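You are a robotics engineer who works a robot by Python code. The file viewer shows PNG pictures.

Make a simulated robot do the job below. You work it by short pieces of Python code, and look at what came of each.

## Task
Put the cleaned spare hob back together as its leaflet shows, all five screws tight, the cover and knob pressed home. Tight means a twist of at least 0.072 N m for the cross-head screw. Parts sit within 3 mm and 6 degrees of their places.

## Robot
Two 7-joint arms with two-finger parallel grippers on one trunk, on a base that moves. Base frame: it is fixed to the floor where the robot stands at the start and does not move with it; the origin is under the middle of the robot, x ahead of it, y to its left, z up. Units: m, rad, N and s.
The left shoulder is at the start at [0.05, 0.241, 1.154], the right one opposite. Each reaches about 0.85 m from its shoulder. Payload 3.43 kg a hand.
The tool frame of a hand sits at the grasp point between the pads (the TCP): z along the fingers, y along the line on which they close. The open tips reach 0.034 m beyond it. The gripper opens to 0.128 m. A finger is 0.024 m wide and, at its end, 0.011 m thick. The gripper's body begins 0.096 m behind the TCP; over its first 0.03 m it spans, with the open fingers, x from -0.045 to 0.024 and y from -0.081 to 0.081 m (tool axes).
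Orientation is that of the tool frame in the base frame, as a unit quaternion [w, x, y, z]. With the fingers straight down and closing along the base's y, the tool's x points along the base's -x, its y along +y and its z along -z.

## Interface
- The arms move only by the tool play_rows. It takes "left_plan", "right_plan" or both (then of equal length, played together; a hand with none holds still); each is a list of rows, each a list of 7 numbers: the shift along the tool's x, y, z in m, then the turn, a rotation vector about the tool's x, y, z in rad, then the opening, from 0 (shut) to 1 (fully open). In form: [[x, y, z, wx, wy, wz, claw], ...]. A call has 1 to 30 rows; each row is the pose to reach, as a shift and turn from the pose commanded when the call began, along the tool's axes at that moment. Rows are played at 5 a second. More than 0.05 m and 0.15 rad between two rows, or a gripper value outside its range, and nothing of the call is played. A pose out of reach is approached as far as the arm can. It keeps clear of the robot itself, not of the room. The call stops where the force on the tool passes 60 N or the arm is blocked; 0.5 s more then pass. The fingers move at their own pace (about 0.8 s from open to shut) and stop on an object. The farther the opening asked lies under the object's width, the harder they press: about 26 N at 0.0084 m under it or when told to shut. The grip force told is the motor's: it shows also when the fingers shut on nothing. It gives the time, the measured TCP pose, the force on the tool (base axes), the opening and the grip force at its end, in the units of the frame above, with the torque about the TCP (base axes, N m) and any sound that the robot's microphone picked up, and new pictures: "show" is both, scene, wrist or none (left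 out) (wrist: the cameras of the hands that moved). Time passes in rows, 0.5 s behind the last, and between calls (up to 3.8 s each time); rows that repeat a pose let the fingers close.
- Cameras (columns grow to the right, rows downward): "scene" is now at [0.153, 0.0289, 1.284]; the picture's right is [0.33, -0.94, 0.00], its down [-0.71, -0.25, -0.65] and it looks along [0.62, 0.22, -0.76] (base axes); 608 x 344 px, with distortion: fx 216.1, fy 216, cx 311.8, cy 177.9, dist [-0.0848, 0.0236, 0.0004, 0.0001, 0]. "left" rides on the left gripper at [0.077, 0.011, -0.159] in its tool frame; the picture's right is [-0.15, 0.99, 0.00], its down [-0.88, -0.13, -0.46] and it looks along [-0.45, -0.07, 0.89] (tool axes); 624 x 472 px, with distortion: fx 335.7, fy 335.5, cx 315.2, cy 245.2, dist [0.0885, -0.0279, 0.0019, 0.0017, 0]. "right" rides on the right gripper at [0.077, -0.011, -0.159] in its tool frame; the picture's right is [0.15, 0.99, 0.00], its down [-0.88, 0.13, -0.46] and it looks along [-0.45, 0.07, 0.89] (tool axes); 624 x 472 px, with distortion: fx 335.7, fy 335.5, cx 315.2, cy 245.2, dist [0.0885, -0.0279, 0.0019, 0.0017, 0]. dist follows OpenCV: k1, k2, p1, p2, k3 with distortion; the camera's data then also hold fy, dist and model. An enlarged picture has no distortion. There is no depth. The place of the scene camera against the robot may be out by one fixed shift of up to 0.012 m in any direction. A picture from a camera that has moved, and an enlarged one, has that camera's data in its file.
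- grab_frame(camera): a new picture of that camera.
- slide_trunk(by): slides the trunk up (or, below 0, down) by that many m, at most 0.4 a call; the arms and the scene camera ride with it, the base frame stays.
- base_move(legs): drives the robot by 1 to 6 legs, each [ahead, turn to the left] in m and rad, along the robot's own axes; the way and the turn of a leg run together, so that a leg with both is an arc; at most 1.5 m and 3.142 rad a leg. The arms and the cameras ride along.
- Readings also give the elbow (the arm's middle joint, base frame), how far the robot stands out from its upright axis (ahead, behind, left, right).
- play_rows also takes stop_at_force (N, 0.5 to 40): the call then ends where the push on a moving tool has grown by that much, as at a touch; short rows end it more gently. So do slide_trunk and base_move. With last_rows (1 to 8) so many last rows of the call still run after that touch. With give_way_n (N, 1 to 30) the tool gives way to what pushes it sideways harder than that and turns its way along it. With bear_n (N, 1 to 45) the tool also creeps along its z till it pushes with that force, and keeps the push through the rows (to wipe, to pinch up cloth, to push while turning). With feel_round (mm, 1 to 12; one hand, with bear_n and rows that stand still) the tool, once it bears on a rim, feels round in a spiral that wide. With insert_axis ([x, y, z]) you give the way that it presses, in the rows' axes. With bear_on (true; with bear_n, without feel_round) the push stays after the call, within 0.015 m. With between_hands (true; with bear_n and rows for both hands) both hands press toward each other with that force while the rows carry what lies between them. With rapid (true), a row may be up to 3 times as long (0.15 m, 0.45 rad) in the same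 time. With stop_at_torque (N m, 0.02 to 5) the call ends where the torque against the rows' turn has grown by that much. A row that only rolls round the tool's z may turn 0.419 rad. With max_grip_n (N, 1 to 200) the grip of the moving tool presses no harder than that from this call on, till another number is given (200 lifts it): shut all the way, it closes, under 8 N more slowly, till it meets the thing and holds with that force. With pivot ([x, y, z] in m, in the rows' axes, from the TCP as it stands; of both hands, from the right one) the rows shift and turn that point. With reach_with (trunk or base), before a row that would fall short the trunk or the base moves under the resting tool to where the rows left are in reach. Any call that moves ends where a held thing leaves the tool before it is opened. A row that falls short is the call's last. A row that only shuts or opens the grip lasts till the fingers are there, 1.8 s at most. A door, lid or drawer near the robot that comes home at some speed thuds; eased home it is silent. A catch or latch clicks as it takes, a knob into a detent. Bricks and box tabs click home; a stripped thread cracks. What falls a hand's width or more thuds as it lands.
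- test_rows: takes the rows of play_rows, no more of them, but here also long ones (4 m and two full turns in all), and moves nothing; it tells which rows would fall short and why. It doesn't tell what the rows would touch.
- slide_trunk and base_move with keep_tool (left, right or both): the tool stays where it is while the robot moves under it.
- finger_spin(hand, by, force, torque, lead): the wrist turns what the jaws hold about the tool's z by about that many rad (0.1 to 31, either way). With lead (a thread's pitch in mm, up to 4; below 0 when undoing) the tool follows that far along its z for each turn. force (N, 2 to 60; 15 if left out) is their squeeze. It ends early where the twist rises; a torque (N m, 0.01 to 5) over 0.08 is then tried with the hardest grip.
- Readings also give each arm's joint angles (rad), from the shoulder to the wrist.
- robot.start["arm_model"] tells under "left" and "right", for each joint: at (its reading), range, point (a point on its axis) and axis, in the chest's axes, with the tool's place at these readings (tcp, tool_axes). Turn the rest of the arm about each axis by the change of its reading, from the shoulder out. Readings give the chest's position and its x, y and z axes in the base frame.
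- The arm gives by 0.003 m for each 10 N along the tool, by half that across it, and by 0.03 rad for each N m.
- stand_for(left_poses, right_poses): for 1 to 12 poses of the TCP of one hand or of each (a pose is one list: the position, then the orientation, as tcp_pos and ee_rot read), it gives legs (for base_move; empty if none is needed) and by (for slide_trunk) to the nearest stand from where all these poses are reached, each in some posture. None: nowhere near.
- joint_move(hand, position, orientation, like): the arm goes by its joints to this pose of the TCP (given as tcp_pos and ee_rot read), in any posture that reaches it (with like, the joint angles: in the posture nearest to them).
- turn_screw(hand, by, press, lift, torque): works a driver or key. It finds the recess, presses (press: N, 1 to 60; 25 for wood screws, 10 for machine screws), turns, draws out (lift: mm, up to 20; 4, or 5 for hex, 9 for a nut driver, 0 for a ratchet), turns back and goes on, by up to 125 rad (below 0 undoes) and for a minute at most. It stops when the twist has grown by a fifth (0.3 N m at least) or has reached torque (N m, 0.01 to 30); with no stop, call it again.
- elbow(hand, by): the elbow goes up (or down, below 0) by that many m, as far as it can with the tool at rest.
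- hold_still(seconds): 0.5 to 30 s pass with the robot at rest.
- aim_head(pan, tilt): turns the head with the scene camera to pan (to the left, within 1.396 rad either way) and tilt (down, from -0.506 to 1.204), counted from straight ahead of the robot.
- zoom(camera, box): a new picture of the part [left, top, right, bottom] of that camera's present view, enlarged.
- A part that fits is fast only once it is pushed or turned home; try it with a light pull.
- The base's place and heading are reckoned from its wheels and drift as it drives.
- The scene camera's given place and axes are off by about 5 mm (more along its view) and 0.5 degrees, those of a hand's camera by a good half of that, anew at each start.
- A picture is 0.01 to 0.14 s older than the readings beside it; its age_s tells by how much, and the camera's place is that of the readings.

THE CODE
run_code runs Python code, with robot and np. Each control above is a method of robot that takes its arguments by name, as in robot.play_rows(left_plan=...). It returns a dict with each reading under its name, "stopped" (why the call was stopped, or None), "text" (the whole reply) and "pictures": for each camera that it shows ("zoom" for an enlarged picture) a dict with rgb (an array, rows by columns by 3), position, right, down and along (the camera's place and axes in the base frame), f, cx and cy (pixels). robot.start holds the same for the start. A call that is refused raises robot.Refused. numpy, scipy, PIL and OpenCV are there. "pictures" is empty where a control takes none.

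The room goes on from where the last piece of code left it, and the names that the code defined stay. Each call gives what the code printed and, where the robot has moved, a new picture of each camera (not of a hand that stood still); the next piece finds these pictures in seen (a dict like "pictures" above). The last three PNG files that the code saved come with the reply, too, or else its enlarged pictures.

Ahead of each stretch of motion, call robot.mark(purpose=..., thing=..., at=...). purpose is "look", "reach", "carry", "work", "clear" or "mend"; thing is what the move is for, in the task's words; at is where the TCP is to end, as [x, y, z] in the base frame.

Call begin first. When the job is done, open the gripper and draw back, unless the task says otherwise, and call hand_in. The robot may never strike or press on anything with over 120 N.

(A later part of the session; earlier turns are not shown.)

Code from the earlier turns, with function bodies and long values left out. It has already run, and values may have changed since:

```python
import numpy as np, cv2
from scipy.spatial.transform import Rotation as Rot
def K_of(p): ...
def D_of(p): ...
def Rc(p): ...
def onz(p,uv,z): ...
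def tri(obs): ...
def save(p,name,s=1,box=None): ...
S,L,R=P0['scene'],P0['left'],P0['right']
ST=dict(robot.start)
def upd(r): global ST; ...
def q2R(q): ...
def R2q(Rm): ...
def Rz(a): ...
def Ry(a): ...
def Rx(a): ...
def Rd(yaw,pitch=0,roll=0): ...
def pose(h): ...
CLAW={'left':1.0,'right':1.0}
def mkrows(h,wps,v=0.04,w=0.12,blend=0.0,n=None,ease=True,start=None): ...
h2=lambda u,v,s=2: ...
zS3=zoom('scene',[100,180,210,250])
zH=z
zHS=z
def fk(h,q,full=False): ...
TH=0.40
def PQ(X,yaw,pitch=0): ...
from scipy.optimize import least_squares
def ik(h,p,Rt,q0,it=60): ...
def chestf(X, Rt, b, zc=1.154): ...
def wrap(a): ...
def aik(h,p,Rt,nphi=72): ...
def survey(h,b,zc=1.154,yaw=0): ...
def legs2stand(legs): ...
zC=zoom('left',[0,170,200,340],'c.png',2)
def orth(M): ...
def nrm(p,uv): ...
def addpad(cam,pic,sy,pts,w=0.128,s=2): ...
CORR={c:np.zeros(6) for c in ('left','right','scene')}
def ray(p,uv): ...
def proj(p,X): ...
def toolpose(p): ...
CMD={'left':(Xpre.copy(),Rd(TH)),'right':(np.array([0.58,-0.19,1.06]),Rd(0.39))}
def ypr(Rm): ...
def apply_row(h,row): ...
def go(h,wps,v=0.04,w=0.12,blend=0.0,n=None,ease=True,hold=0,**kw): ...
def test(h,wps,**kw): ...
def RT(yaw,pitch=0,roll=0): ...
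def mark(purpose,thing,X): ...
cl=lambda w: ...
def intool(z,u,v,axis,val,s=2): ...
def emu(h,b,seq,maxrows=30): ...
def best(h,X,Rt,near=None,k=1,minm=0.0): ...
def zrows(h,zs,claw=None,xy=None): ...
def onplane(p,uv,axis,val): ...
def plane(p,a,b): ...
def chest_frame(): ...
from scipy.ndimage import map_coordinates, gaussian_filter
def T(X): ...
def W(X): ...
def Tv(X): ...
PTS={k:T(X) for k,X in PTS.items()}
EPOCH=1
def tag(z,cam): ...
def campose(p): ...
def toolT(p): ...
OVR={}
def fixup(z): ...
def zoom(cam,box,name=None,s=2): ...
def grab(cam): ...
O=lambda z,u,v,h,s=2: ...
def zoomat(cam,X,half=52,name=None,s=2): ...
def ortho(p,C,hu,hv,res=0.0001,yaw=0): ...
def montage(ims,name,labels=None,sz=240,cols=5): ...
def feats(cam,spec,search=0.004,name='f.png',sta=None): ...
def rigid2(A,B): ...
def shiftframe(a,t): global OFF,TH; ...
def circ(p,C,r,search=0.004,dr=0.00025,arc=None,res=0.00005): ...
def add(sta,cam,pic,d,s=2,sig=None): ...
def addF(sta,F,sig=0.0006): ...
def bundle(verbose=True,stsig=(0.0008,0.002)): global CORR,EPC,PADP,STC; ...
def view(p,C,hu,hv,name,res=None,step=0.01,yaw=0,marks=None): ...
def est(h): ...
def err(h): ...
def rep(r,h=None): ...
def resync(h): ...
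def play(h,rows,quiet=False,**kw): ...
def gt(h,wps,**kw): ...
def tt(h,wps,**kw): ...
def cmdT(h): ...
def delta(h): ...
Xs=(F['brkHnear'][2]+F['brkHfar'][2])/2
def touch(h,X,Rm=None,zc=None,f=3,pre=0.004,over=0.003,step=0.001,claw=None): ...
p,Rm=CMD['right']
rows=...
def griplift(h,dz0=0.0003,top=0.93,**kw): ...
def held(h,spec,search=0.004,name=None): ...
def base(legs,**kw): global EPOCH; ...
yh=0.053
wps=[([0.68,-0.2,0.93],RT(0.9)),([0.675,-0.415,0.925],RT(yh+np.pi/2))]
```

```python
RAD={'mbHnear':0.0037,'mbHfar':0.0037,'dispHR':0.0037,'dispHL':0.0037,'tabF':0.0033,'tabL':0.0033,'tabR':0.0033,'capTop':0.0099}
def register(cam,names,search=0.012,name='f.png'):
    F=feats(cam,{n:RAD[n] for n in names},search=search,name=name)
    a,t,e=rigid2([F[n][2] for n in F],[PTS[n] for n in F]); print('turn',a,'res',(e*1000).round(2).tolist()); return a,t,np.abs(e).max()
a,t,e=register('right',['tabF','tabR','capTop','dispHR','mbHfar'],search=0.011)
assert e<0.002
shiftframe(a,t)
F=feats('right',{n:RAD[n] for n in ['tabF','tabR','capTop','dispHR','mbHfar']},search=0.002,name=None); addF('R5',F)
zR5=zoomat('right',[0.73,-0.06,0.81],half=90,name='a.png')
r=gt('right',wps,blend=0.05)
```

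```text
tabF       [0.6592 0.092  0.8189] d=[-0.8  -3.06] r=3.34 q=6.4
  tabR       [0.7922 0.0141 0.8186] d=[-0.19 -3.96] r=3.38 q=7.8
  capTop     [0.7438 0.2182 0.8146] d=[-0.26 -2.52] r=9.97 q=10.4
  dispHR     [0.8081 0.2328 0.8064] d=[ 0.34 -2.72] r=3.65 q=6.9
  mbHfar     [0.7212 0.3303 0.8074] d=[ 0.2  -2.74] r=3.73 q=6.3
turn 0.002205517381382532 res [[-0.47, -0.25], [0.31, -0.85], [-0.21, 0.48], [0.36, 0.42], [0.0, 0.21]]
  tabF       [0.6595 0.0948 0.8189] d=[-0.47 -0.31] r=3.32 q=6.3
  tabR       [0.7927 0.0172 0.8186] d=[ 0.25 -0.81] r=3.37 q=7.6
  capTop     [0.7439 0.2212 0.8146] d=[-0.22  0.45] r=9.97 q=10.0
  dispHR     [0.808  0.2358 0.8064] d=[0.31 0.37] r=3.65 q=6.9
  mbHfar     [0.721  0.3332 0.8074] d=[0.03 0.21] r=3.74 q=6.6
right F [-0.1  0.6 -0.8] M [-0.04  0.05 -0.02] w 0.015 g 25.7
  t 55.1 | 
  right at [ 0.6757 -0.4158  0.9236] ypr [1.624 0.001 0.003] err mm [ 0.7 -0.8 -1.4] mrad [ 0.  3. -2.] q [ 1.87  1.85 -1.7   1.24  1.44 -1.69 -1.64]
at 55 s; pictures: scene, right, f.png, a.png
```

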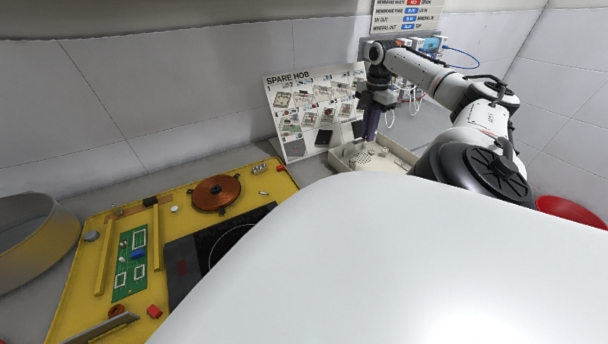

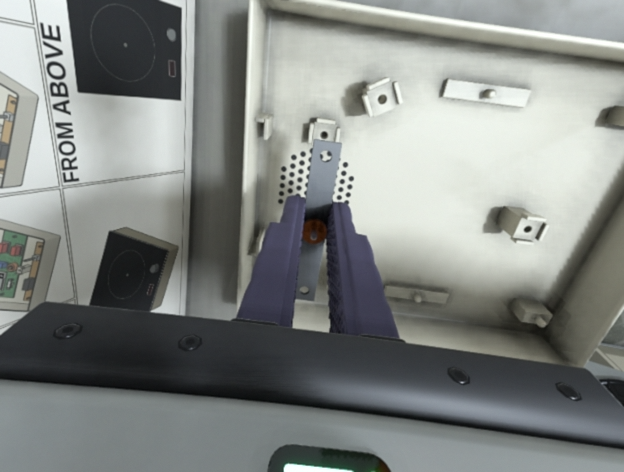

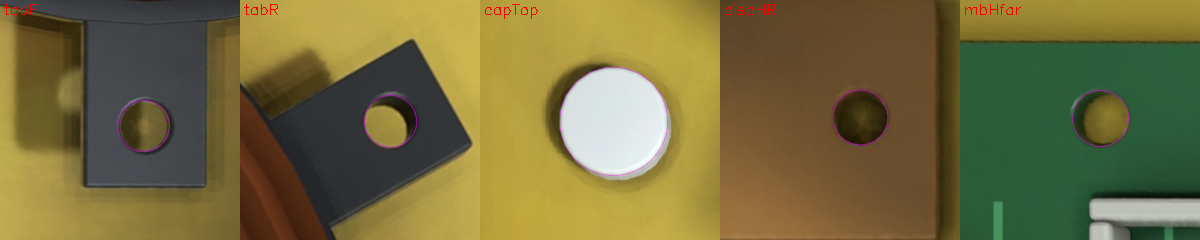

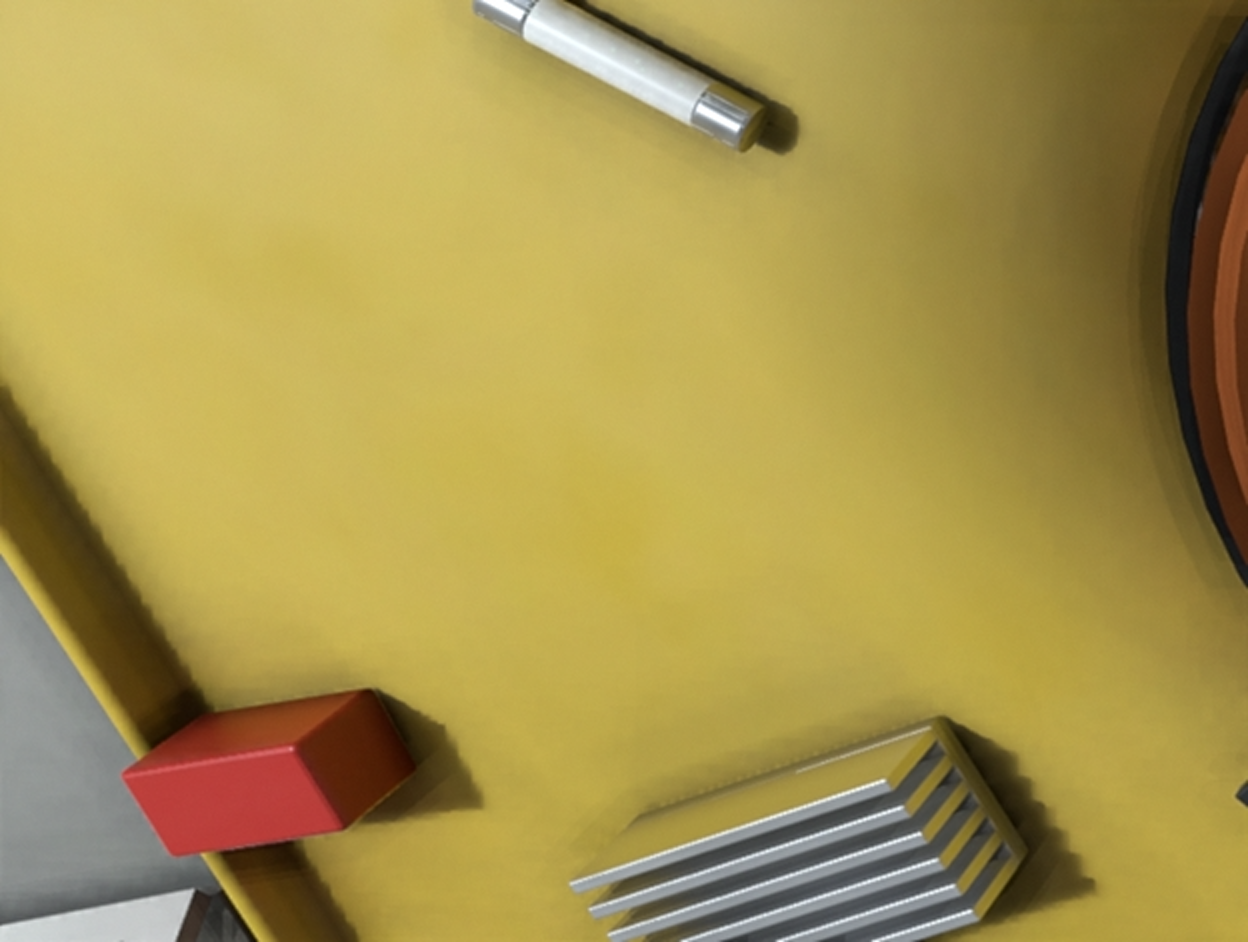

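```python
RAD.update({n:0.0027 for n in['brk_R','brk_L','post_R','post_L','post_front']})
F=feats('right',{n:RAD[n] for n in ['brk_R','post_R','post_front']},search=0.005); addF('R6',F)
zR6a=zoom('right',[235,60,415,195],'a.png')
zR6b=zoom('right',[380,60,624,335],'b.png')
```

```text
brk_R      [ 0.6776 -0.4544  0.8203] d=[1.03 0.85] r=2.92 q=11.9
  post_R     [ 0.6452 -0.4868  0.8374] d=[-0.22  0.87] r=2.96 q=12.5
  post_front [ 0.5078 -0.4183  0.8385] d=[-0.48  0.95] r=2.92 q=13.3
at 55 s; pictures: f.png, a.png, b.png
```

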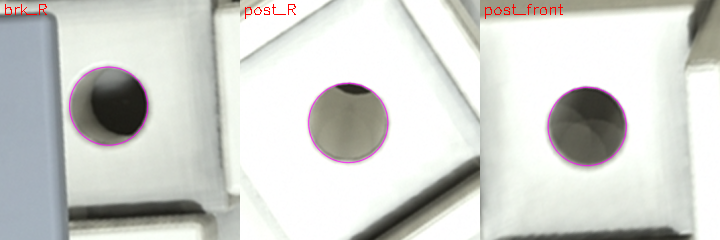

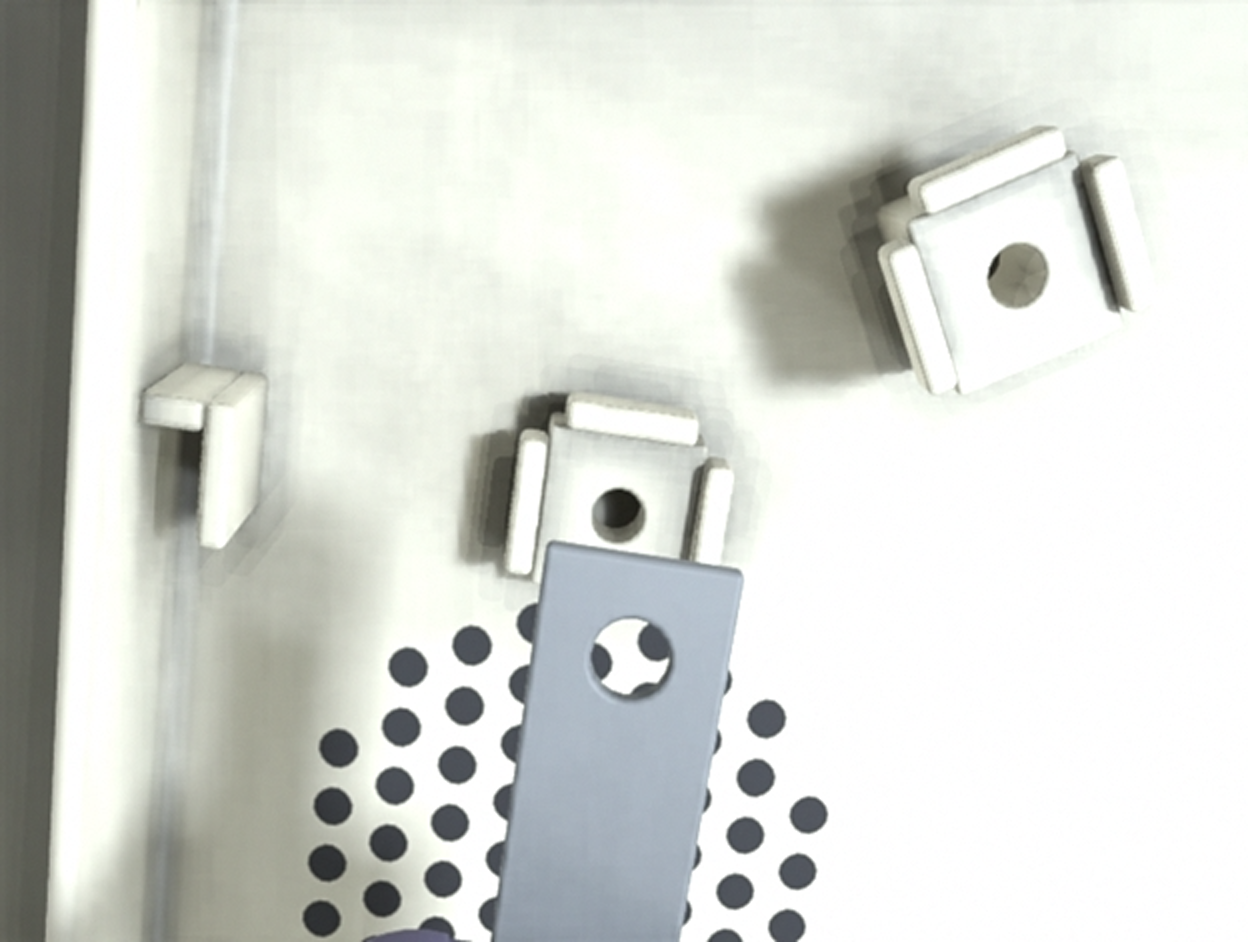

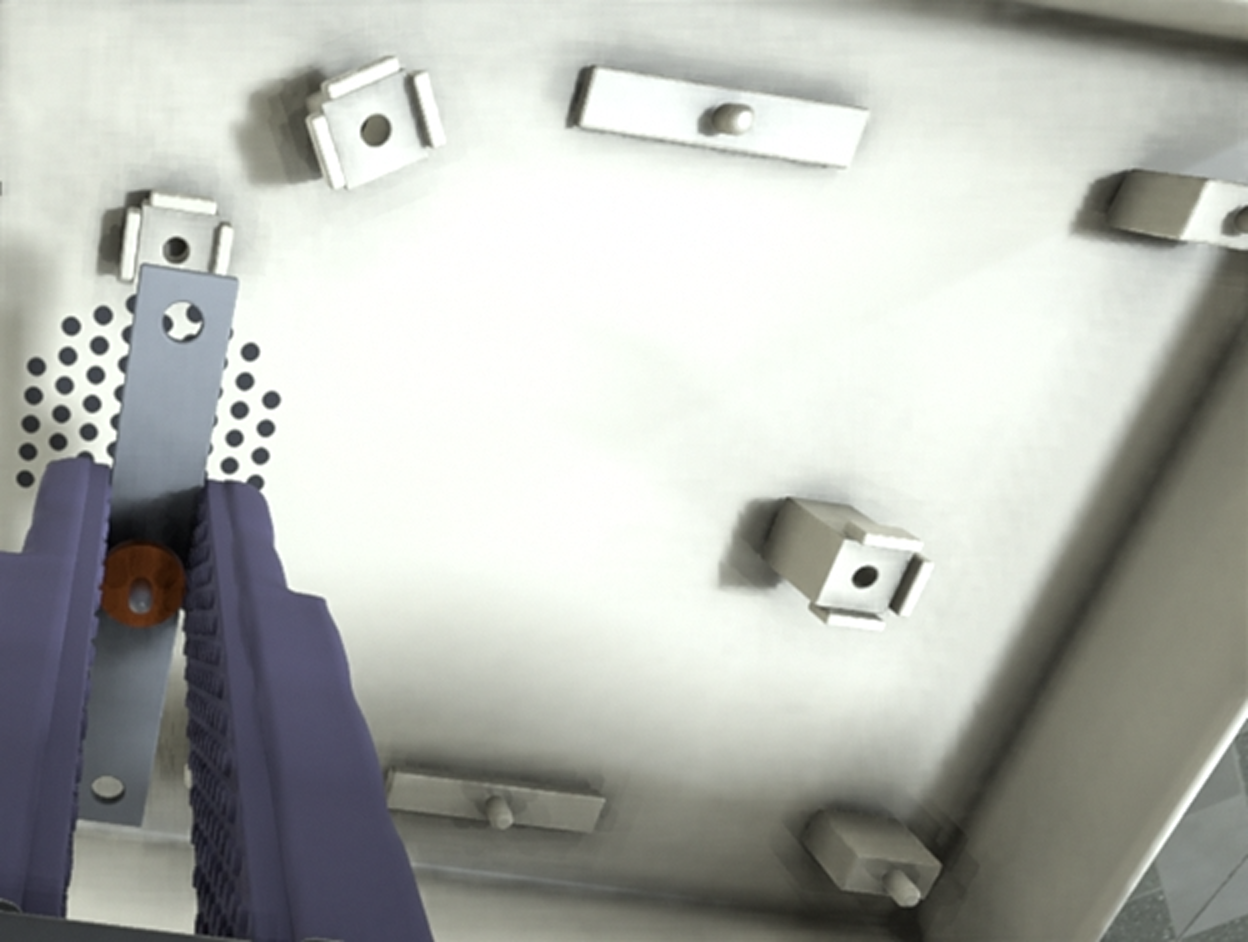

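```python
add('R6','right',zR6a,{'v_br':(338,748),'v_fr':(808,815),'gR_top':(212,542)})
add('R6','right',zR6b,{'pinM_R':(741,118),'pinM_L':(502,816),'pinD_L':(908,893),'ldR_bo':(594,66),'ldR_fo':(869,108),'ldR_fi':(849,168),'ldR_bi':(577,126)},sig=3)
add('R1','right',zH,{'ldR_bo':(347,556),'ldR_fo':(341,394),'ldR_fi':(376,395),'ldR_bi':(381,558)},sig=3)
add('L2','left',zC,{'gL_top':(402,629)},sig=4)
add('S1','scene',zHS,{'gR_top':(505,106),'gL_top':(353,119)},sig=4)
bundle()
for n in ['brk_L','brk_R','post_L','post_R','post_front','pinM_L','pinM_R','pinD_L','pinD_R','v_fl','v_fr','v_bl','v_br','ldR_bo','ldR_fo','ldR_fi','ldR_bi','gL_top','gR_top','rim_FL','rim_FR']: print(n,PTS[n])
for a,b in [('brk_L','brk_R'),('post_L','post_R'),('pinM_L','pinM_R'),('pinD_L','pinD_R'),('rim_FL','rim_FR')]:
    d=PTS[a]-PTS[b]; print(a,np.arctan2(-d[0],d[1]),np.linalg.norm(d),(PTS[a]+PTS[b])/2)
d=(PTS['brk_L']+PTS['brk_R'])/2-PTS['post_front']; print(np.arctan2(d[1],d[0]))
view(zR6a,[0.69,-0.455,0.8245],0.05,0.05,'a.png',step=0.005);
```

```text
left corr [ 1.26 -1.73  1.63 -3.72 -1.99  2.59] sd [0.5 0.6 0.7 2.8 2.1 1.4]
right corr [ 0.97 -0.91 -1.78  2.79 -5.7  -5.18] sd [0.4 0.6 0.7 2.4 1.8 1.5]
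scene corr [ 4.65  0.56 -9.23 -0.23  5.11  4.93] sd [1.8 2.3 1.4 3.7 2.8 2.4]
pad [-0.25  1.1   0.  ] pad rms 0.63 rms 0.27 epochs [[-0.3, 0.7, -3.1], [0.1, -0.2, -1.5]]
{'L6': [-0.0, -0.1, -0.2, -0.2, 0.3, -0.1], 'R3': [0.3, -0.4, 0.2, -0.6, -0.6, 0.2], 'R4': [0.1, 0.6, 0.0, 0.7, -0.1, -0.1], 'R5': [0.1, 0.0, -0.8, 0.2, 0.5, 0.6], 'R6': [-0.1, -0.0, -0.4, -0.3, -0.1, -0.4]}
brk_L [ 0.6718 -0.3632  0.8206]
brk_R [ 0.6771 -0.4549  0.8208]
post_L [ 0.6362 -0.3355  0.8382]
post_R [ 0.645  -0.487   0.8388]
post_front [ 0.5086 -0.4188  0.8391]
pinM_L [ 0.5591 -0.3282  0.8222]
pinM_R [ 0.5697 -0.5036  0.8229]
pinD_L [ 0.456  -0.3375  0.8403]
pinD_R [ 0.4655 -0.5056  0.8418]
v_fl [ 0.6458 -0.397   0.811 ]
v_fr [ 0.6474 -0.4247  0.8115]
v_bl [ 0.7017 -0.3937  0.8111]
v_br [ 0.7033 -0.4214  0.8114]
ldR_bo [ 0.5999 -0.5072  0.815 ]
ldR_fo [ 0.5405 -0.511   0.8149]
ldR_fi [ 0.5392 -0.4994  0.815 ]
ldR_bi [ 0.5992 -0.4957  0.8147]
gL_top [ 0.711  -0.3627  0.8434]
gR_top [ 0.7174 -0.4476  0.8426]
rim_FL [ 0.4227 -0.3068  0.8598]
rim_FR [ 0.4367 -0.5407  0.8619]
brk_L 0.057800245487227044 0.0917758588198602 [ 0.6745 -0.409   0.8207]
post_L 0.05779953924861826 0.15181088186043054 [ 0.6406 -0.4113  0.8385]
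pinM_L 0.06026721568716508 0.17579288209474273 [ 0.5644 -0.4159  0.8225]
pinD_L 0.056797225616622427 0.16836905185287276 [ 0.4608 -0.4216  0.8411]
rim_FL 0.05992801704425831 0.23438827046168395 [ 0.4297 -0.4237  0.8608]
0.059045545258990494
at 55 s; pictures: a.png
```

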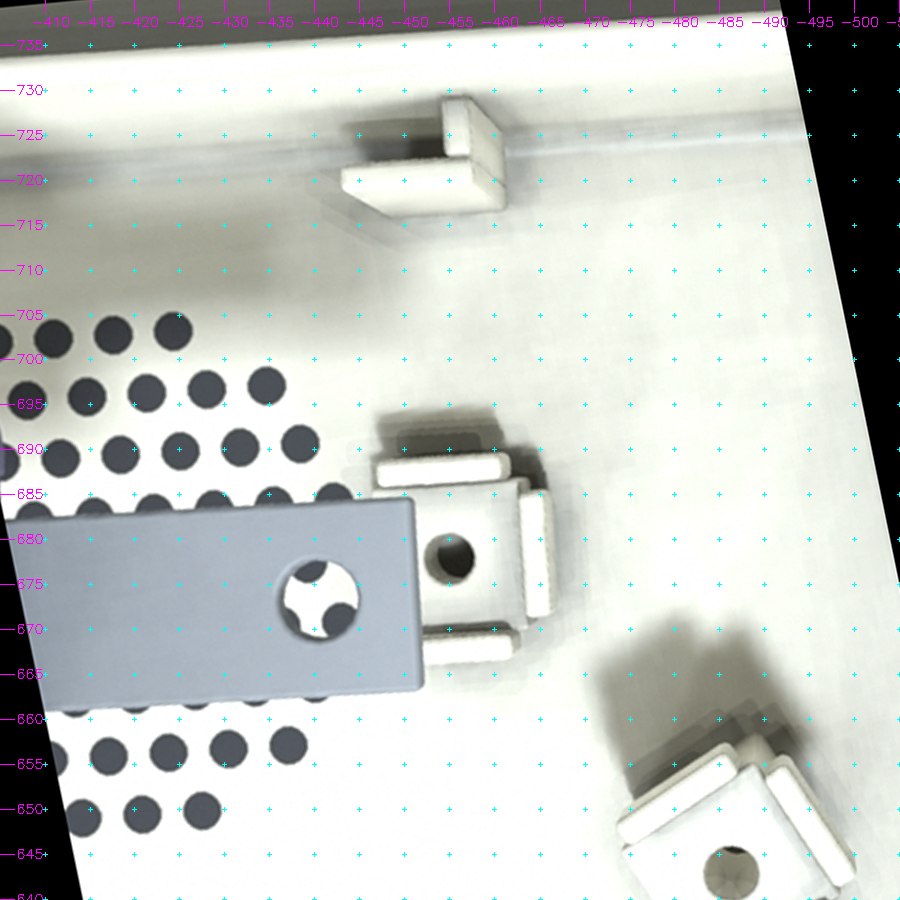

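```python
HM={'brk_L':(0,0.046,0.8207),'brk_R':(0,-0.046,0.8207),'post_L':(-0.034,0.0761,0.8387),'post_R':(-0.034,-0.0761,0.8387),'post_front':(-0.166,0,0.8387),
    'v_fl':(-0.028,0.014,0.8112),'v_fr':(-0.028,-0.014,0.8112),'v_bl':(0.028,0.014,0.8112),'v_br':(0.028,-0.014,0.8112)}
ha,ht,e=rigid2([HM[n] for n in HM],[PTS[n] for n in HM]); print(ha,ht,(e*1000).round(2).tolist())
def H(a,b=None,z=None):
    X=np.array(HM[a] if isinstance(a,str) else (a,b,z),float); return Rz(ha)@X+ht
def Hi(X): return Rz(-ha)@(np.array(X)-ht)
for n in ['pinM_L','pinM_R','pinD_L','pinD_R','gL_top','gR_top','rim_FL','rim_FR']: print(n,Hi(PTS[n]))
RAD.update({n:0.0029 for n in['brk_R','brk_L','post_R','post_L','post_front']}); RAD.update({n:0.00222 for n in ['v_fl','v_fr','v_bl','v_br']})
def locate(cam,obs,sxy=0.004,syaw=0.01,sz=0.0012,st=0.0025):
    "obs: list of (pic, uv, X); the camera's pose against these known points, kept while the robot rests"
    OVR.pop(cam,None); z=grab(cam); P0,Q0=z['P'],z['Q']; c=CORR[cam]; xn=np.array([nrm(p,uv) for p,uv,X in obs]); Xs=np.array([X for p,uv,X in obs])
    def f(x):
        Q=Rot.from_rotvec(x[3:]).as_matrix()@Q0; P=P0+x[:3]+Q@c[:3]; Y=(Xs-P)@(Q@Rot.from_rotvec(c[3:]).as_matrix())
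        return np.r_[((Y[:,:2]/Y[:,2:]-xn)/0.0008).ravel(),x/[sxy,sxy,sz,st,st,syaw]]
    s=least_squares(f,np.zeros(6),x_scale=0.001,loss='soft_l1',f_scale=2); x=s.x
    OVR[cam]=(ST['t'],P0+x[:3],Rot.from_rotvec(x[3:]).as_matrix()@Q0)
    print('  located: shift',(x*1000).round(2),'res',s.fun[:-6].round(1))
def locH(names,cam='right',search=0.003,name='f.png',sta=None,**kw):
    OVR.pop(cam,None); F=feats(cam,{n:(H(n),RAD[n]) for n in names},search=search,name=name)
    if sta: addF(sta,F)
    locate(cam,[(F[n][0],F[n][1],H(n)) for n in F],**kw); return F
def solve(h,tool_pts,targets):
    "commanded place and yaw that put the tool's points over the targets"
    z=grab(h); p,Rm=toolT(z); A=[p+Rm@np.array(a) for a in tool_pts]; a,t,e=rigid2(A,targets)
    pn=Rz(a)@p+t; mv=pn-p; mv[2]=0; print('  move mm',(mv*1000).round(2),'turn mrad %.1f'%(a*1000),'res',(e*1000).round(2).tolist(),'gap mm',[round((x[2]-y[2])*1000,1) for x,y in zip(A,targets)])
    return cmdT(h)+mv,Rz(a)@CMD[h][1]
F=locH(['brk_R','post_R','post_front','v_br','v_fr'])
HB=held('right',{'a':([0.039,0,0.0314],0.0033),'b':([-0.054,0,0.0314],0.0033)},name='g.png')
X,Rm=solve('right',[HB['a'],HB['b']],[H('brk_R'),H('brk_L')])
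r=gt('right',[([X[0],X[1],0.895],Rm),([X[0],X[1],0.866],None)],v=0.02)
```

```text
0.05830841673220225 [ 0.6745 -0.4092  0.    ] [[0.01, -0.01], [0.07, -0.23], [-0.08, 0.3], [0.02, -0.08], [0.13, 0.01], [-0.08, 0.14], [0.01, -0.1], [-0.09, 0.1], [0.01, -0.14]]
pinM_L [-0.1105  0.0876  0.8222]
pinM_R [-0.1101 -0.0882  0.8229]
pinD_L [-0.214   0.0843  0.8403]
pinD_R [-0.2142 -0.0841  0.8418]
gL_top [0.0392 0.0442 0.8434]
gR_top [ 0.0406 -0.0408  0.8426]
rim_FL [-0.2454  0.1169  0.8598]
rim_FR [-0.2451 -0.1175  0.8619]
  brk_R      [ 0.6777 -0.4543  0.8207] d=[0.48 0.78] r=2.90 q=12.3
  post_R     [ 0.6455 -0.4867  0.8387] d=[0.51 0.46] r=2.93 q=12.6
  post_front [ 0.5085 -0.4184  0.8387] d=[-0.28  0.45] r=2.91 q=13.2
  v_br       [ 0.7037 -0.4207  0.8112] d=[0.45 0.85] r=2.28 q=12.9
  v_fr       [ 0.6477 -0.4241  0.8112] d=[0.34 0.71] r=2.28 q=14.9
  located: shift [-0.8  -0.5  -0.76 -0.45 -0.64 -2.63] res [ 0.  -0.4  0.1  0.4 -0.1 -0.2 -0.1  0.1  0.1  0. ]
  a          [ 0.6776 -0.4552  0.8923] d=[0.17 0.42] r=3.04 q=10.1
  b          [ 0.6727 -0.3641  0.8921] d=[ 0.16 -1.35] r=2.98 q=6.1
{'a': [38.58, -0.19, 31.4], 'b': [-52.65, -0.09, 31.4]}
  move mm [-0.63  0.48  0.  ] turn mrad 5.3 res [[-0.02, 0.38], [0.02, -0.38]] gap mm [np.float64(71.6), np.float64(71.4)]
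right F [-0.4 -0.6 -0.5] M [-0.02 -0.    0.04] w 0.015 g 26.2
  t 56.2 | 
  right at [ 0.6747 -0.4153  0.8634] ypr [ 1.632  0.005 -0.001] err mm [ 0.3 -0.7 -2.6] mrad [ 5. -1.  1.] q [ 1.86  1.86 -1.9   1.24  1.51 -1.5  -1.64]
at 56 s; pictures: scene, right, f.png, g.png
```

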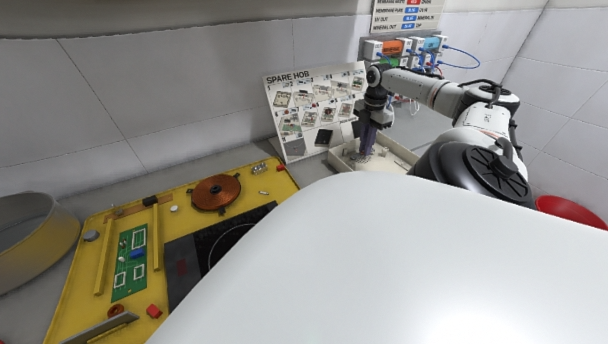

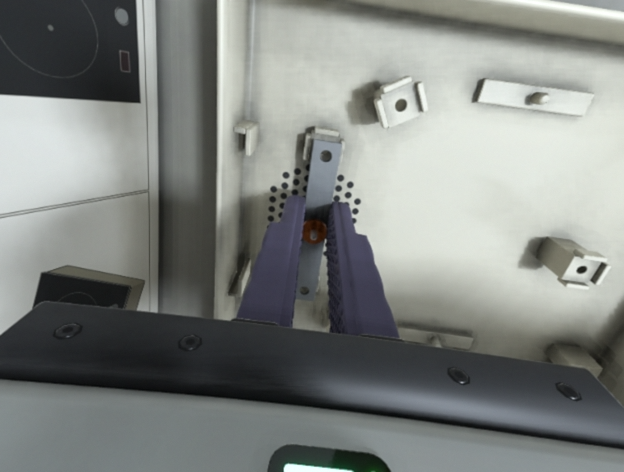

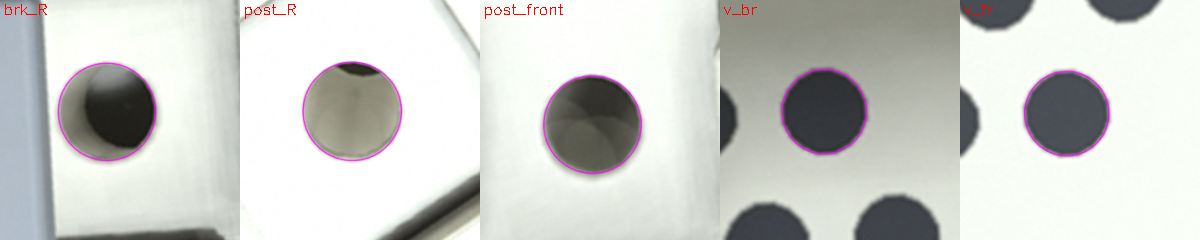

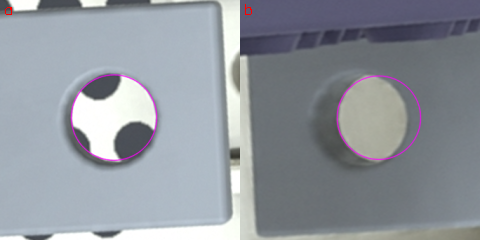

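```python
def feats(cam,spec,search=0.004,name='f.png',near=False,quiet=False):
    out={};ims=[]
    for n,s in spec.items():
        X0,r=(PTS[n],s) if np.isscalar(s) else s
        z=zoomat(cam,X0)
        if near:
            d=campose(z)[0]-X0; a=np.arctan2(d[1],d[0]); X,rr,q,v=circ_fixed(z,X0,r,search,(a-1.3,a+1.3))
        else: X,rr,q,v=circ(z,X0,r,search)
        out[n]=(z,proj(z,X),X); ims.append(v)
        if not quiet: print('  %-10s %s d=%s r=%.2f q=%.1f'%(n,X,((X-X0)[:2]*1000).round(2),rr*1000,q))
    if name: montage(ims,name,list(spec),sz=200,cols=6)
    return out
def circ_fixed(p,C,r,search,arc=None,res=0.00005):
    C=np.array(C,float); h=r+search+0.001; im=ortho(p,C,h,h,res); g=gaussian_filter(im.astype(float),(1.5,1.5,0)); c0=(im.shape[0]-1)/2
    th=np.linspace(0,2*np.pi,72,endpoint=False) if arc is None else np.linspace(arc[0],arc[1],48); du,dv=np.cos(th),np.sin(th)
    def sc(x):
        x=np.atleast_2d(x); I=[np.stack([map_coordinates(g[...,k],[c0-(x[:,:1]+(r+e)*du)/res,c0-(x[:,1:2]+(r+e)*dv)/res],order=1) for k in range(3)],-1) for e in (-0.00015,0.00015)]
        return np.sqrt(np.linalg.norm(I[0]-I[1],axis=-1)).mean(1)
    gs=np.arange(-search,search+1e-9,0.0001); G=np.array([[a,b] for a in gs for b in gs]); x=G[np.argmax(sc(G))]
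    gs=np.arange(-1e-4,1.01e-4,2e-5); G=x+np.array([[a,b] for a in gs for b in gs]); s=sc(G); x=G[np.argmax(s)]
    v=im.copy(); cv2.circle(v,(int((c0-x[1]/res)*16),int((c0-x[0]/res)*16)),int(r/res*16),(255,0,255),1,cv2.LINE_AA,4)
    return C+[x[0],x[1],0],r,s.max(),v
def held(h,spec,search=0.002,name=None,near=True):
    z=grab(h); p,Rm=toolT(z); F=feats(h,{n:(p+Rm@np.array(s[0]),s[1]) for n,s in spec.items()},search=search,name=name,near=near,quiet=True)
    out={n:Rm.T@(F[n][2]-p) for n in F}; print({n:(v*1000).round(2).tolist() for n,v in out.items()}); return out
F=locH(['post_R','post_front','v_br','v_fr'],sta='R7',name=None)
HB=held('right',{'a':([0.0385,0,0.0314],0.00325),'b':([-0.0535,0,0.0314],0.00325)},name='g.png')
X,Rm=solve('right',[HB['a'],HB['b']],[H('brk_R'),H('brk_L')])
z=zoomat('right',H('brk_R'),half=52,name='a.png',s=1.5)
```

```text
post_R     [ 0.6452 -0.4886  0.8387] d=[ 0.22 -1.53] r=2.95 q=11.9
  post_front [ 0.5084 -0.4204  0.8387] d=[-0.37 -1.53] r=2.90 q=13.4
  v_br       [ 0.7033 -0.4228  0.8112] d=[-0.  -1.3] r=2.29 q=12.6
  v_fr       [ 0.6474 -0.4261  0.8112] d=[ 0.05 -1.35] r=2.29 q=14.4
  located: shift [-0.45  1.49 -0.22 -0.41 -1.14 -1.91] res [ 0.3  0.4 -0.  -0.2 -0.5 -0.1  0.2 -0.2]
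{'a': [38.44, -0.02, 31.4], 'b': [-53.96, 0.03, 31.4]}
  move mm [ 1.47 -1.39  0.  ] turn mrad -2.1 res [[0.01, -0.2], [-0.01, 0.2]] gap mm [np.float64(11.3), np.float64(11.7)]
at 56 s; pictures: g.png, a.png
```

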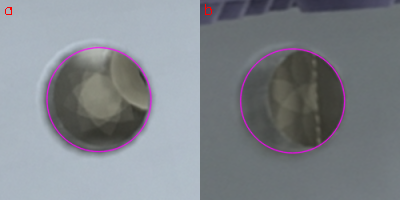

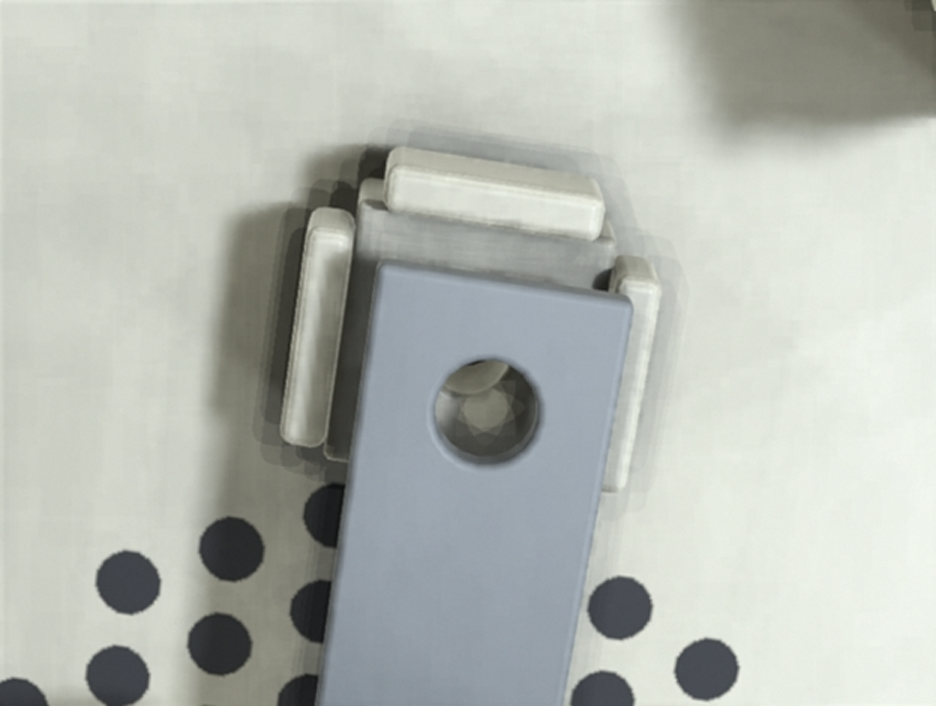

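```python
r=gt('right',[(X+[0,0,-0.0025],Rm)],n=2)
F=locH(['post_R','post_front','v_br','v_fr'],name=None)
X,Rm=solve('right',[HB['a'],HB['b']],[H('brk_R'),H('brk_L')])
z=zoomat('right',H('brk_R'),half=52,name='a.png',s=1)
```

```text
right F [ 0.8 -0.7 -0.1] M [0.01 0.02 0.02] w 0.015 g 25.9
  t 56.9 | 
  right at [ 0.6754 -0.416   0.8614] ypr [ 1.631  0.007 -0.   ] err mm [-0.4 -0.1 -2.1] mrad [7. 0. 2.] q [ 1.86  1.86 -1.9   1.22  1.52 -1.49 -1.65]
  post_R     [ 0.6461 -0.4868  0.8387] d=[1.07 0.28] r=2.95 q=11.6
  post_front [ 0.5095 -0.4186  0.8387] d=[0.68 0.28] r=2.90 q=13.4
  v_br       [ 0.7041 -0.421   0.8112] d=[0.84 0.48] r=2.29 q=11.0
  v_fr       [ 0.6483 -0.4243  0.8112] d=[0.92 0.49] r=2.29 q=14.9
  located: shift [-1.18 -0.25 -0.08 -0.77 -0.67 -1.44] res [ 0.2  0.5  0.1 -0.2 -0.6 -0.1  0.2 -0.4]
  move mm [0.53 0.41 0.  ] turn mrad -1.3 res [[0.01, -0.2], [-0.01, 0.2]] gap mm [np.float64(9.2), np.float64(9.8)]
at 57 s; pictures: scene, a.png
```

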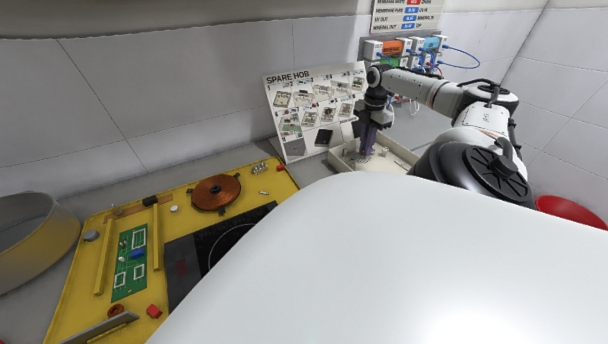

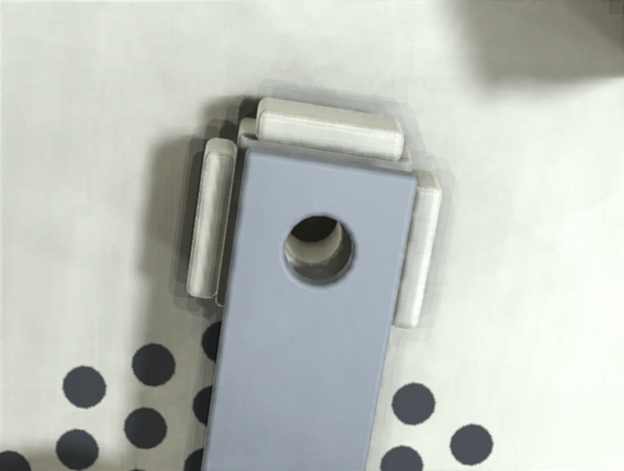

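```python
def sink(h,X,Rm,depth,step=0.001,f=3,first=None,**kw):
    "sideways correction in the first row, then down by steps till a touch"
    p,R0=CMD[h]; rv=list(Rot.from_matrix(R0.T@Rm).as_rotvec()) if Rm is not None else [0,0,0]
    ds=list(np.arange(step,depth+1e-6,step)) if first is None else list(first)+list(np.arange(first[-1]+step,depth+1e-6,step))
    rows=[[float(a) for a in list(R0.T@(W(np.array(X)+[0,0,-d])-p))+rv+[CLAW[h]]] for d in ds]
    z0=cmdT(h)[2]; r=play(h,rows,stop_at_force=f,**kw); print('  sank to %.4f'%cmdT(h)[2]); return r
r=sink('right',X,Rm,0.011,first=[0.0005])
F=locH(['post_R','post_front','v_br','v_fr'],name=None)
HB=held('right',{'a':([0.0385,0,0.0314],0.00325),'b':([-0.0535,0,0.0314],0.00325)})
X,Rm=solve('right',[HB['a'],HB['b']],[H('brk_R'),H('brk_L')])
a=zoomat('right',H('brk_R'),half=52)['rgb']; b=zoomat('right',H('brk_L'),half=52)['rgb']; save(np.hstack([a,b]),'a.png')
```

```text
right F [-0.1  0.3  0.7] M [-0.02  0.02 -0.02] w 0.015 g 26.0
  t 59.6 | stopped in row 11 (right hand): the force on the tool changed by as much as was asked; the commanded pose now lies on the row's line, as far along as the tool got
  right at [ 0.6762 -0.4162  0.8538] ypr [ 1.632  0.005 -0.001] err mm [-0.2 -0.7  0. ] mrad [ 5. -1.  4.] q [ 1.85  1.85 -1.93  1.22  1.53 -1.46 -1.65]
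  sank to 0.8538
  post_R     [ 0.6466 -0.4868  0.8387] d=[1.59 0.35] r=2.94 q=12.1
  post_front [ 0.5104 -0.4188  0.8387] d=[1.62 0.03] r=2.89 q=13.3
  v_br       [ 0.7046 -0.4211  0.8112] d=[1.31 0.44] r=2.29 q=11.2
  v_fr       [ 0.6488 -0.4244  0.8112] d=[1.48 0.35] r=2.28 q=14.5
  located: shift [-1.51 -0.42  0.25 -0.3   0.05 -1.94] res [ 0.   0.2  0.  -0.  -0.3 -0.1  0.3 -0.1]
{'a': [38.09, 0.5, 31.4], 'b': [-53.96, -0.01, 31.4]}
  move mm [-0.01 -0.08  0.  ] turn mrad 4.5 res [[0.0, -0.03], [-0.0, 0.03]] gap mm [np.float64(2.0), np.float64(2.3)]
at 60 s; pictures: scene, right, a.png
```

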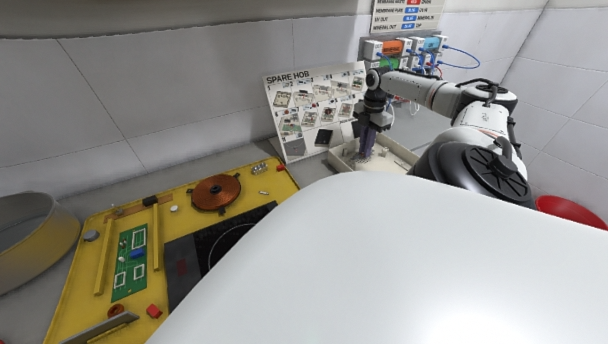

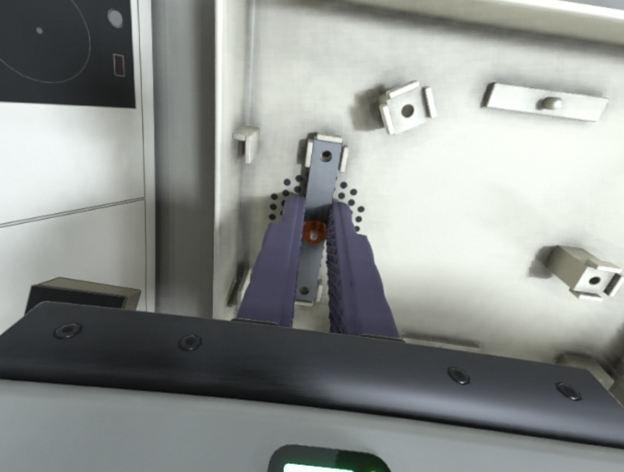

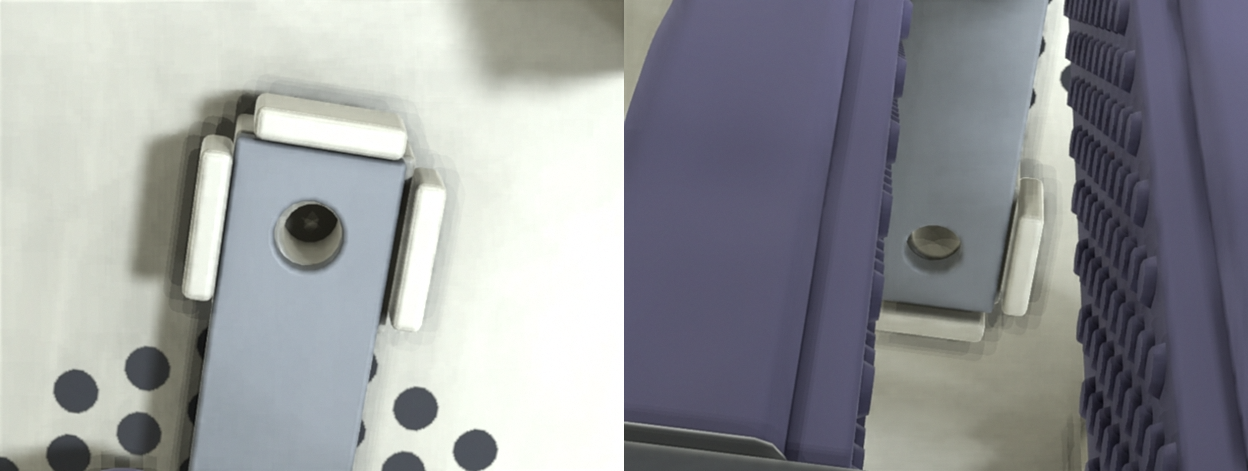

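```python
zsl=zoomat('right',H(0.045,-0.048,0.843),half=52); zsl2=zoomat('right',H(0.045,0.048,0.843),half=52)
a=view(zsl,H(0.045,-0.048,0.843),0.02,0.02,None,res=0.00008,step=0.005); b=view(zR6a,H(0.045,-0.048,0.843),0.02,0.02,None,res=0.00008,step=0.005)
save(np.hstack([a,b]),'a.png')
for n,ua,ub in [('top R',(754,202),(375,55.5)),('top L',(370,224),(463,1.5))]:
    print(n,tri([(zS3,h2(*ua)),(L,ub)]))
print('bottom R',O(zS3,828,288,0.806))
save(np.hstack([view(L,[0.474,0.356,0.846],0.03,0.07,None,res=0.00025),view(zS3,[0.474,0.356,0.846],0.03,0.07,None,res=0.00025)]),'b.png')
```

```text
top R (array([0.4733, 0.3091, 0.8502]), [0.0013, 0.0013])
top L (array([0.4783, 0.4114, 0.8451]), [0.0006, 0.0006])
bottom R [0.4752 0.3104 0.806 ]
at 60 s; pictures: a.png, b.png
```

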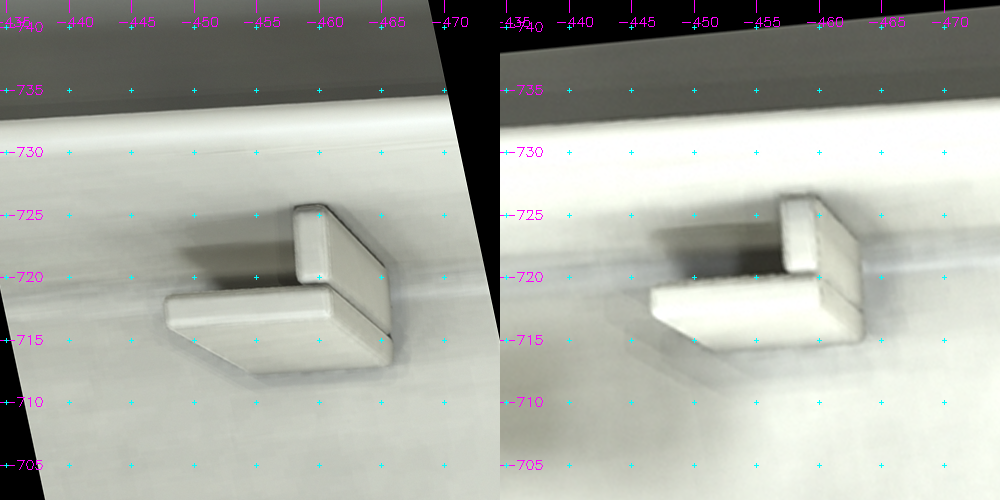

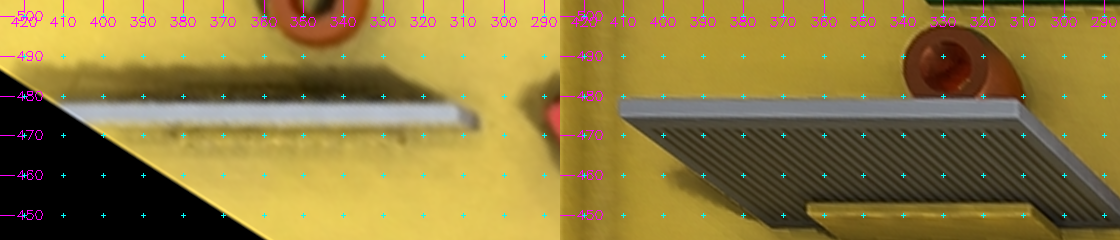

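```python
def leave(h,w,up=0.006):
    "rows that open a little and start the lift"
    z0=cmdT(h)[2]; return zrows(h,[z0],claw=cl(w))+zrows(h,[z0+up],claw=cl(w))
def chain(h,rows,wps,**kw):
    "append a path (table axes) to rows that start from the commanded pose"
    p0,R0=CMD[h]; p1=p0+R0@np.array(rows[-1][:3]); R1_=R0@Rot.from_rotvec(rows[-1][3:6]).as_matrix(); c=CLAW[h]; CLAW[h]=rows[-1][6]
    more=mkrows(h,[(None if w[0] is None else W(w[0]),w[1],None if len(w)<3 or w[2] is None else cl(w[2])) for w in wps],start=(p1,R1_),**kw); CLAW[h]=c
    for x in more: rows=rows+[[float(a) for a in list(R0.T@(p1+R1_@np.array(x[:3])-p0))+list(Rot.from_matrix(R0.T@R1_@Rot.from_rotvec(x[3:6]).as_matrix()).as_rotvec())+[x[6]]]]
    return rows
def trows(h,rows):
    t=robot.test_rows(**{h+'_plan':rows})['text']; print(len(rows),'rows:',t); return t.startswith('every row')
c=cmdT('right')
mark('clear','fan bracket',W(c+[0,0,0.06]))
r=play('right',leave('right',0.022)+zrows('right',[c[2]+0.025,c[2]+0.06],claw=cl(0.022)),quiet=True)
zchk=zoom('right',[230,100,400,320],'a.png',1)
wps=[([0.66,-0.36,0.94],None),([0.50,0.30,0.94],RT(np.pi/2)),([0.4755,0.361,0.93],None),([0.4755,0.361,0.892],None)]
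rows=mkrows('right',[(W(w[0]),w[1],None) for w in wps],v=0.045,blend=0.03,start=CMD['right'])
assert trows('right',rows)
mark('reach','vent grille',W([0.4755,0.361,0.872]))
r=play('right',rows)
```

```text
20 rows: every row is in reach
right F [ 0.4 -0.8  0.2] M [ 0.01 -0.   -0.03] w 0.0222 g 0.1
  t 65.9 | 
  right at [0.4753 0.3615 0.8946] ypr [ 1.572  0.003 -0.002] err mm [-0.2  0.5  2.6] mrad [ 3. -2.  2.] q [ 1.66  0.08 -1.75  1.27  1.7  -1.43  0.21]
at 66 s; pictures: scene, right, a.png
```

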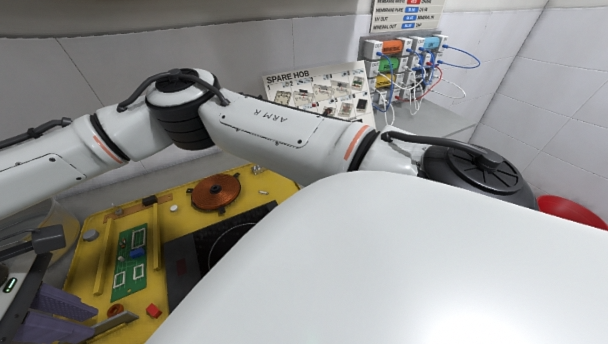

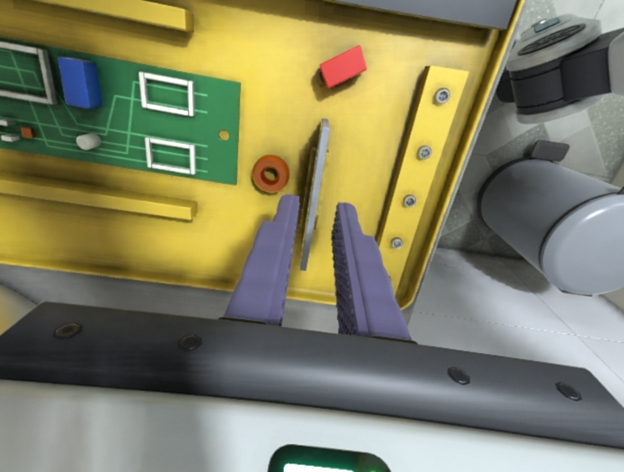

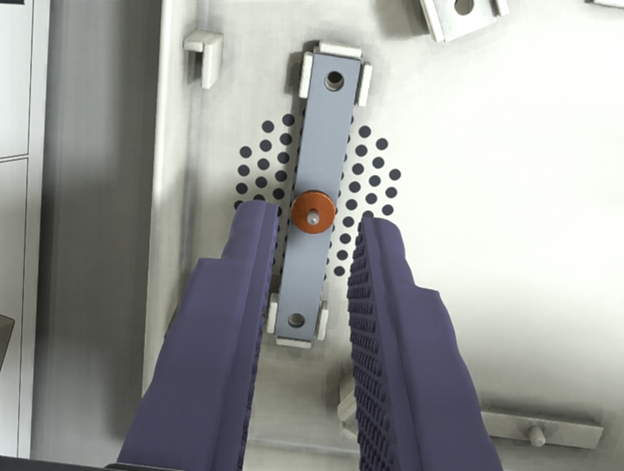

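```python
zg=zoom('right',[215,105,435,285],'a.png'); zR8a=zg
zR8b=zoom('right',[380,70,470,175]); zR8c=zoom('right',[365,170,455,270]); zR8d=zoom('right',[295,30,395,105]); zR8e=zoom('right',[220,135,320,210])
save(np.vstack([np.hstack([zR8b['rgb'],zR8c['rgb']]),np.hstack([zR8d['rgb'],zR8e['rgb']])]),'b.png')
F=feats('right',{'mbHnear':0.0037},name=None); addF('R8',F); print(delta('right'))
```

```text
mbHnear    [0.5458 0.3327 0.807 ] d=[0.76 0.24] r=3.40 q=7.2
(array([-0.0005,  0.0003,  0.0029]), np.float64(0.0026619946559491847))
at 66 s; pictures: a.png, b.png
```

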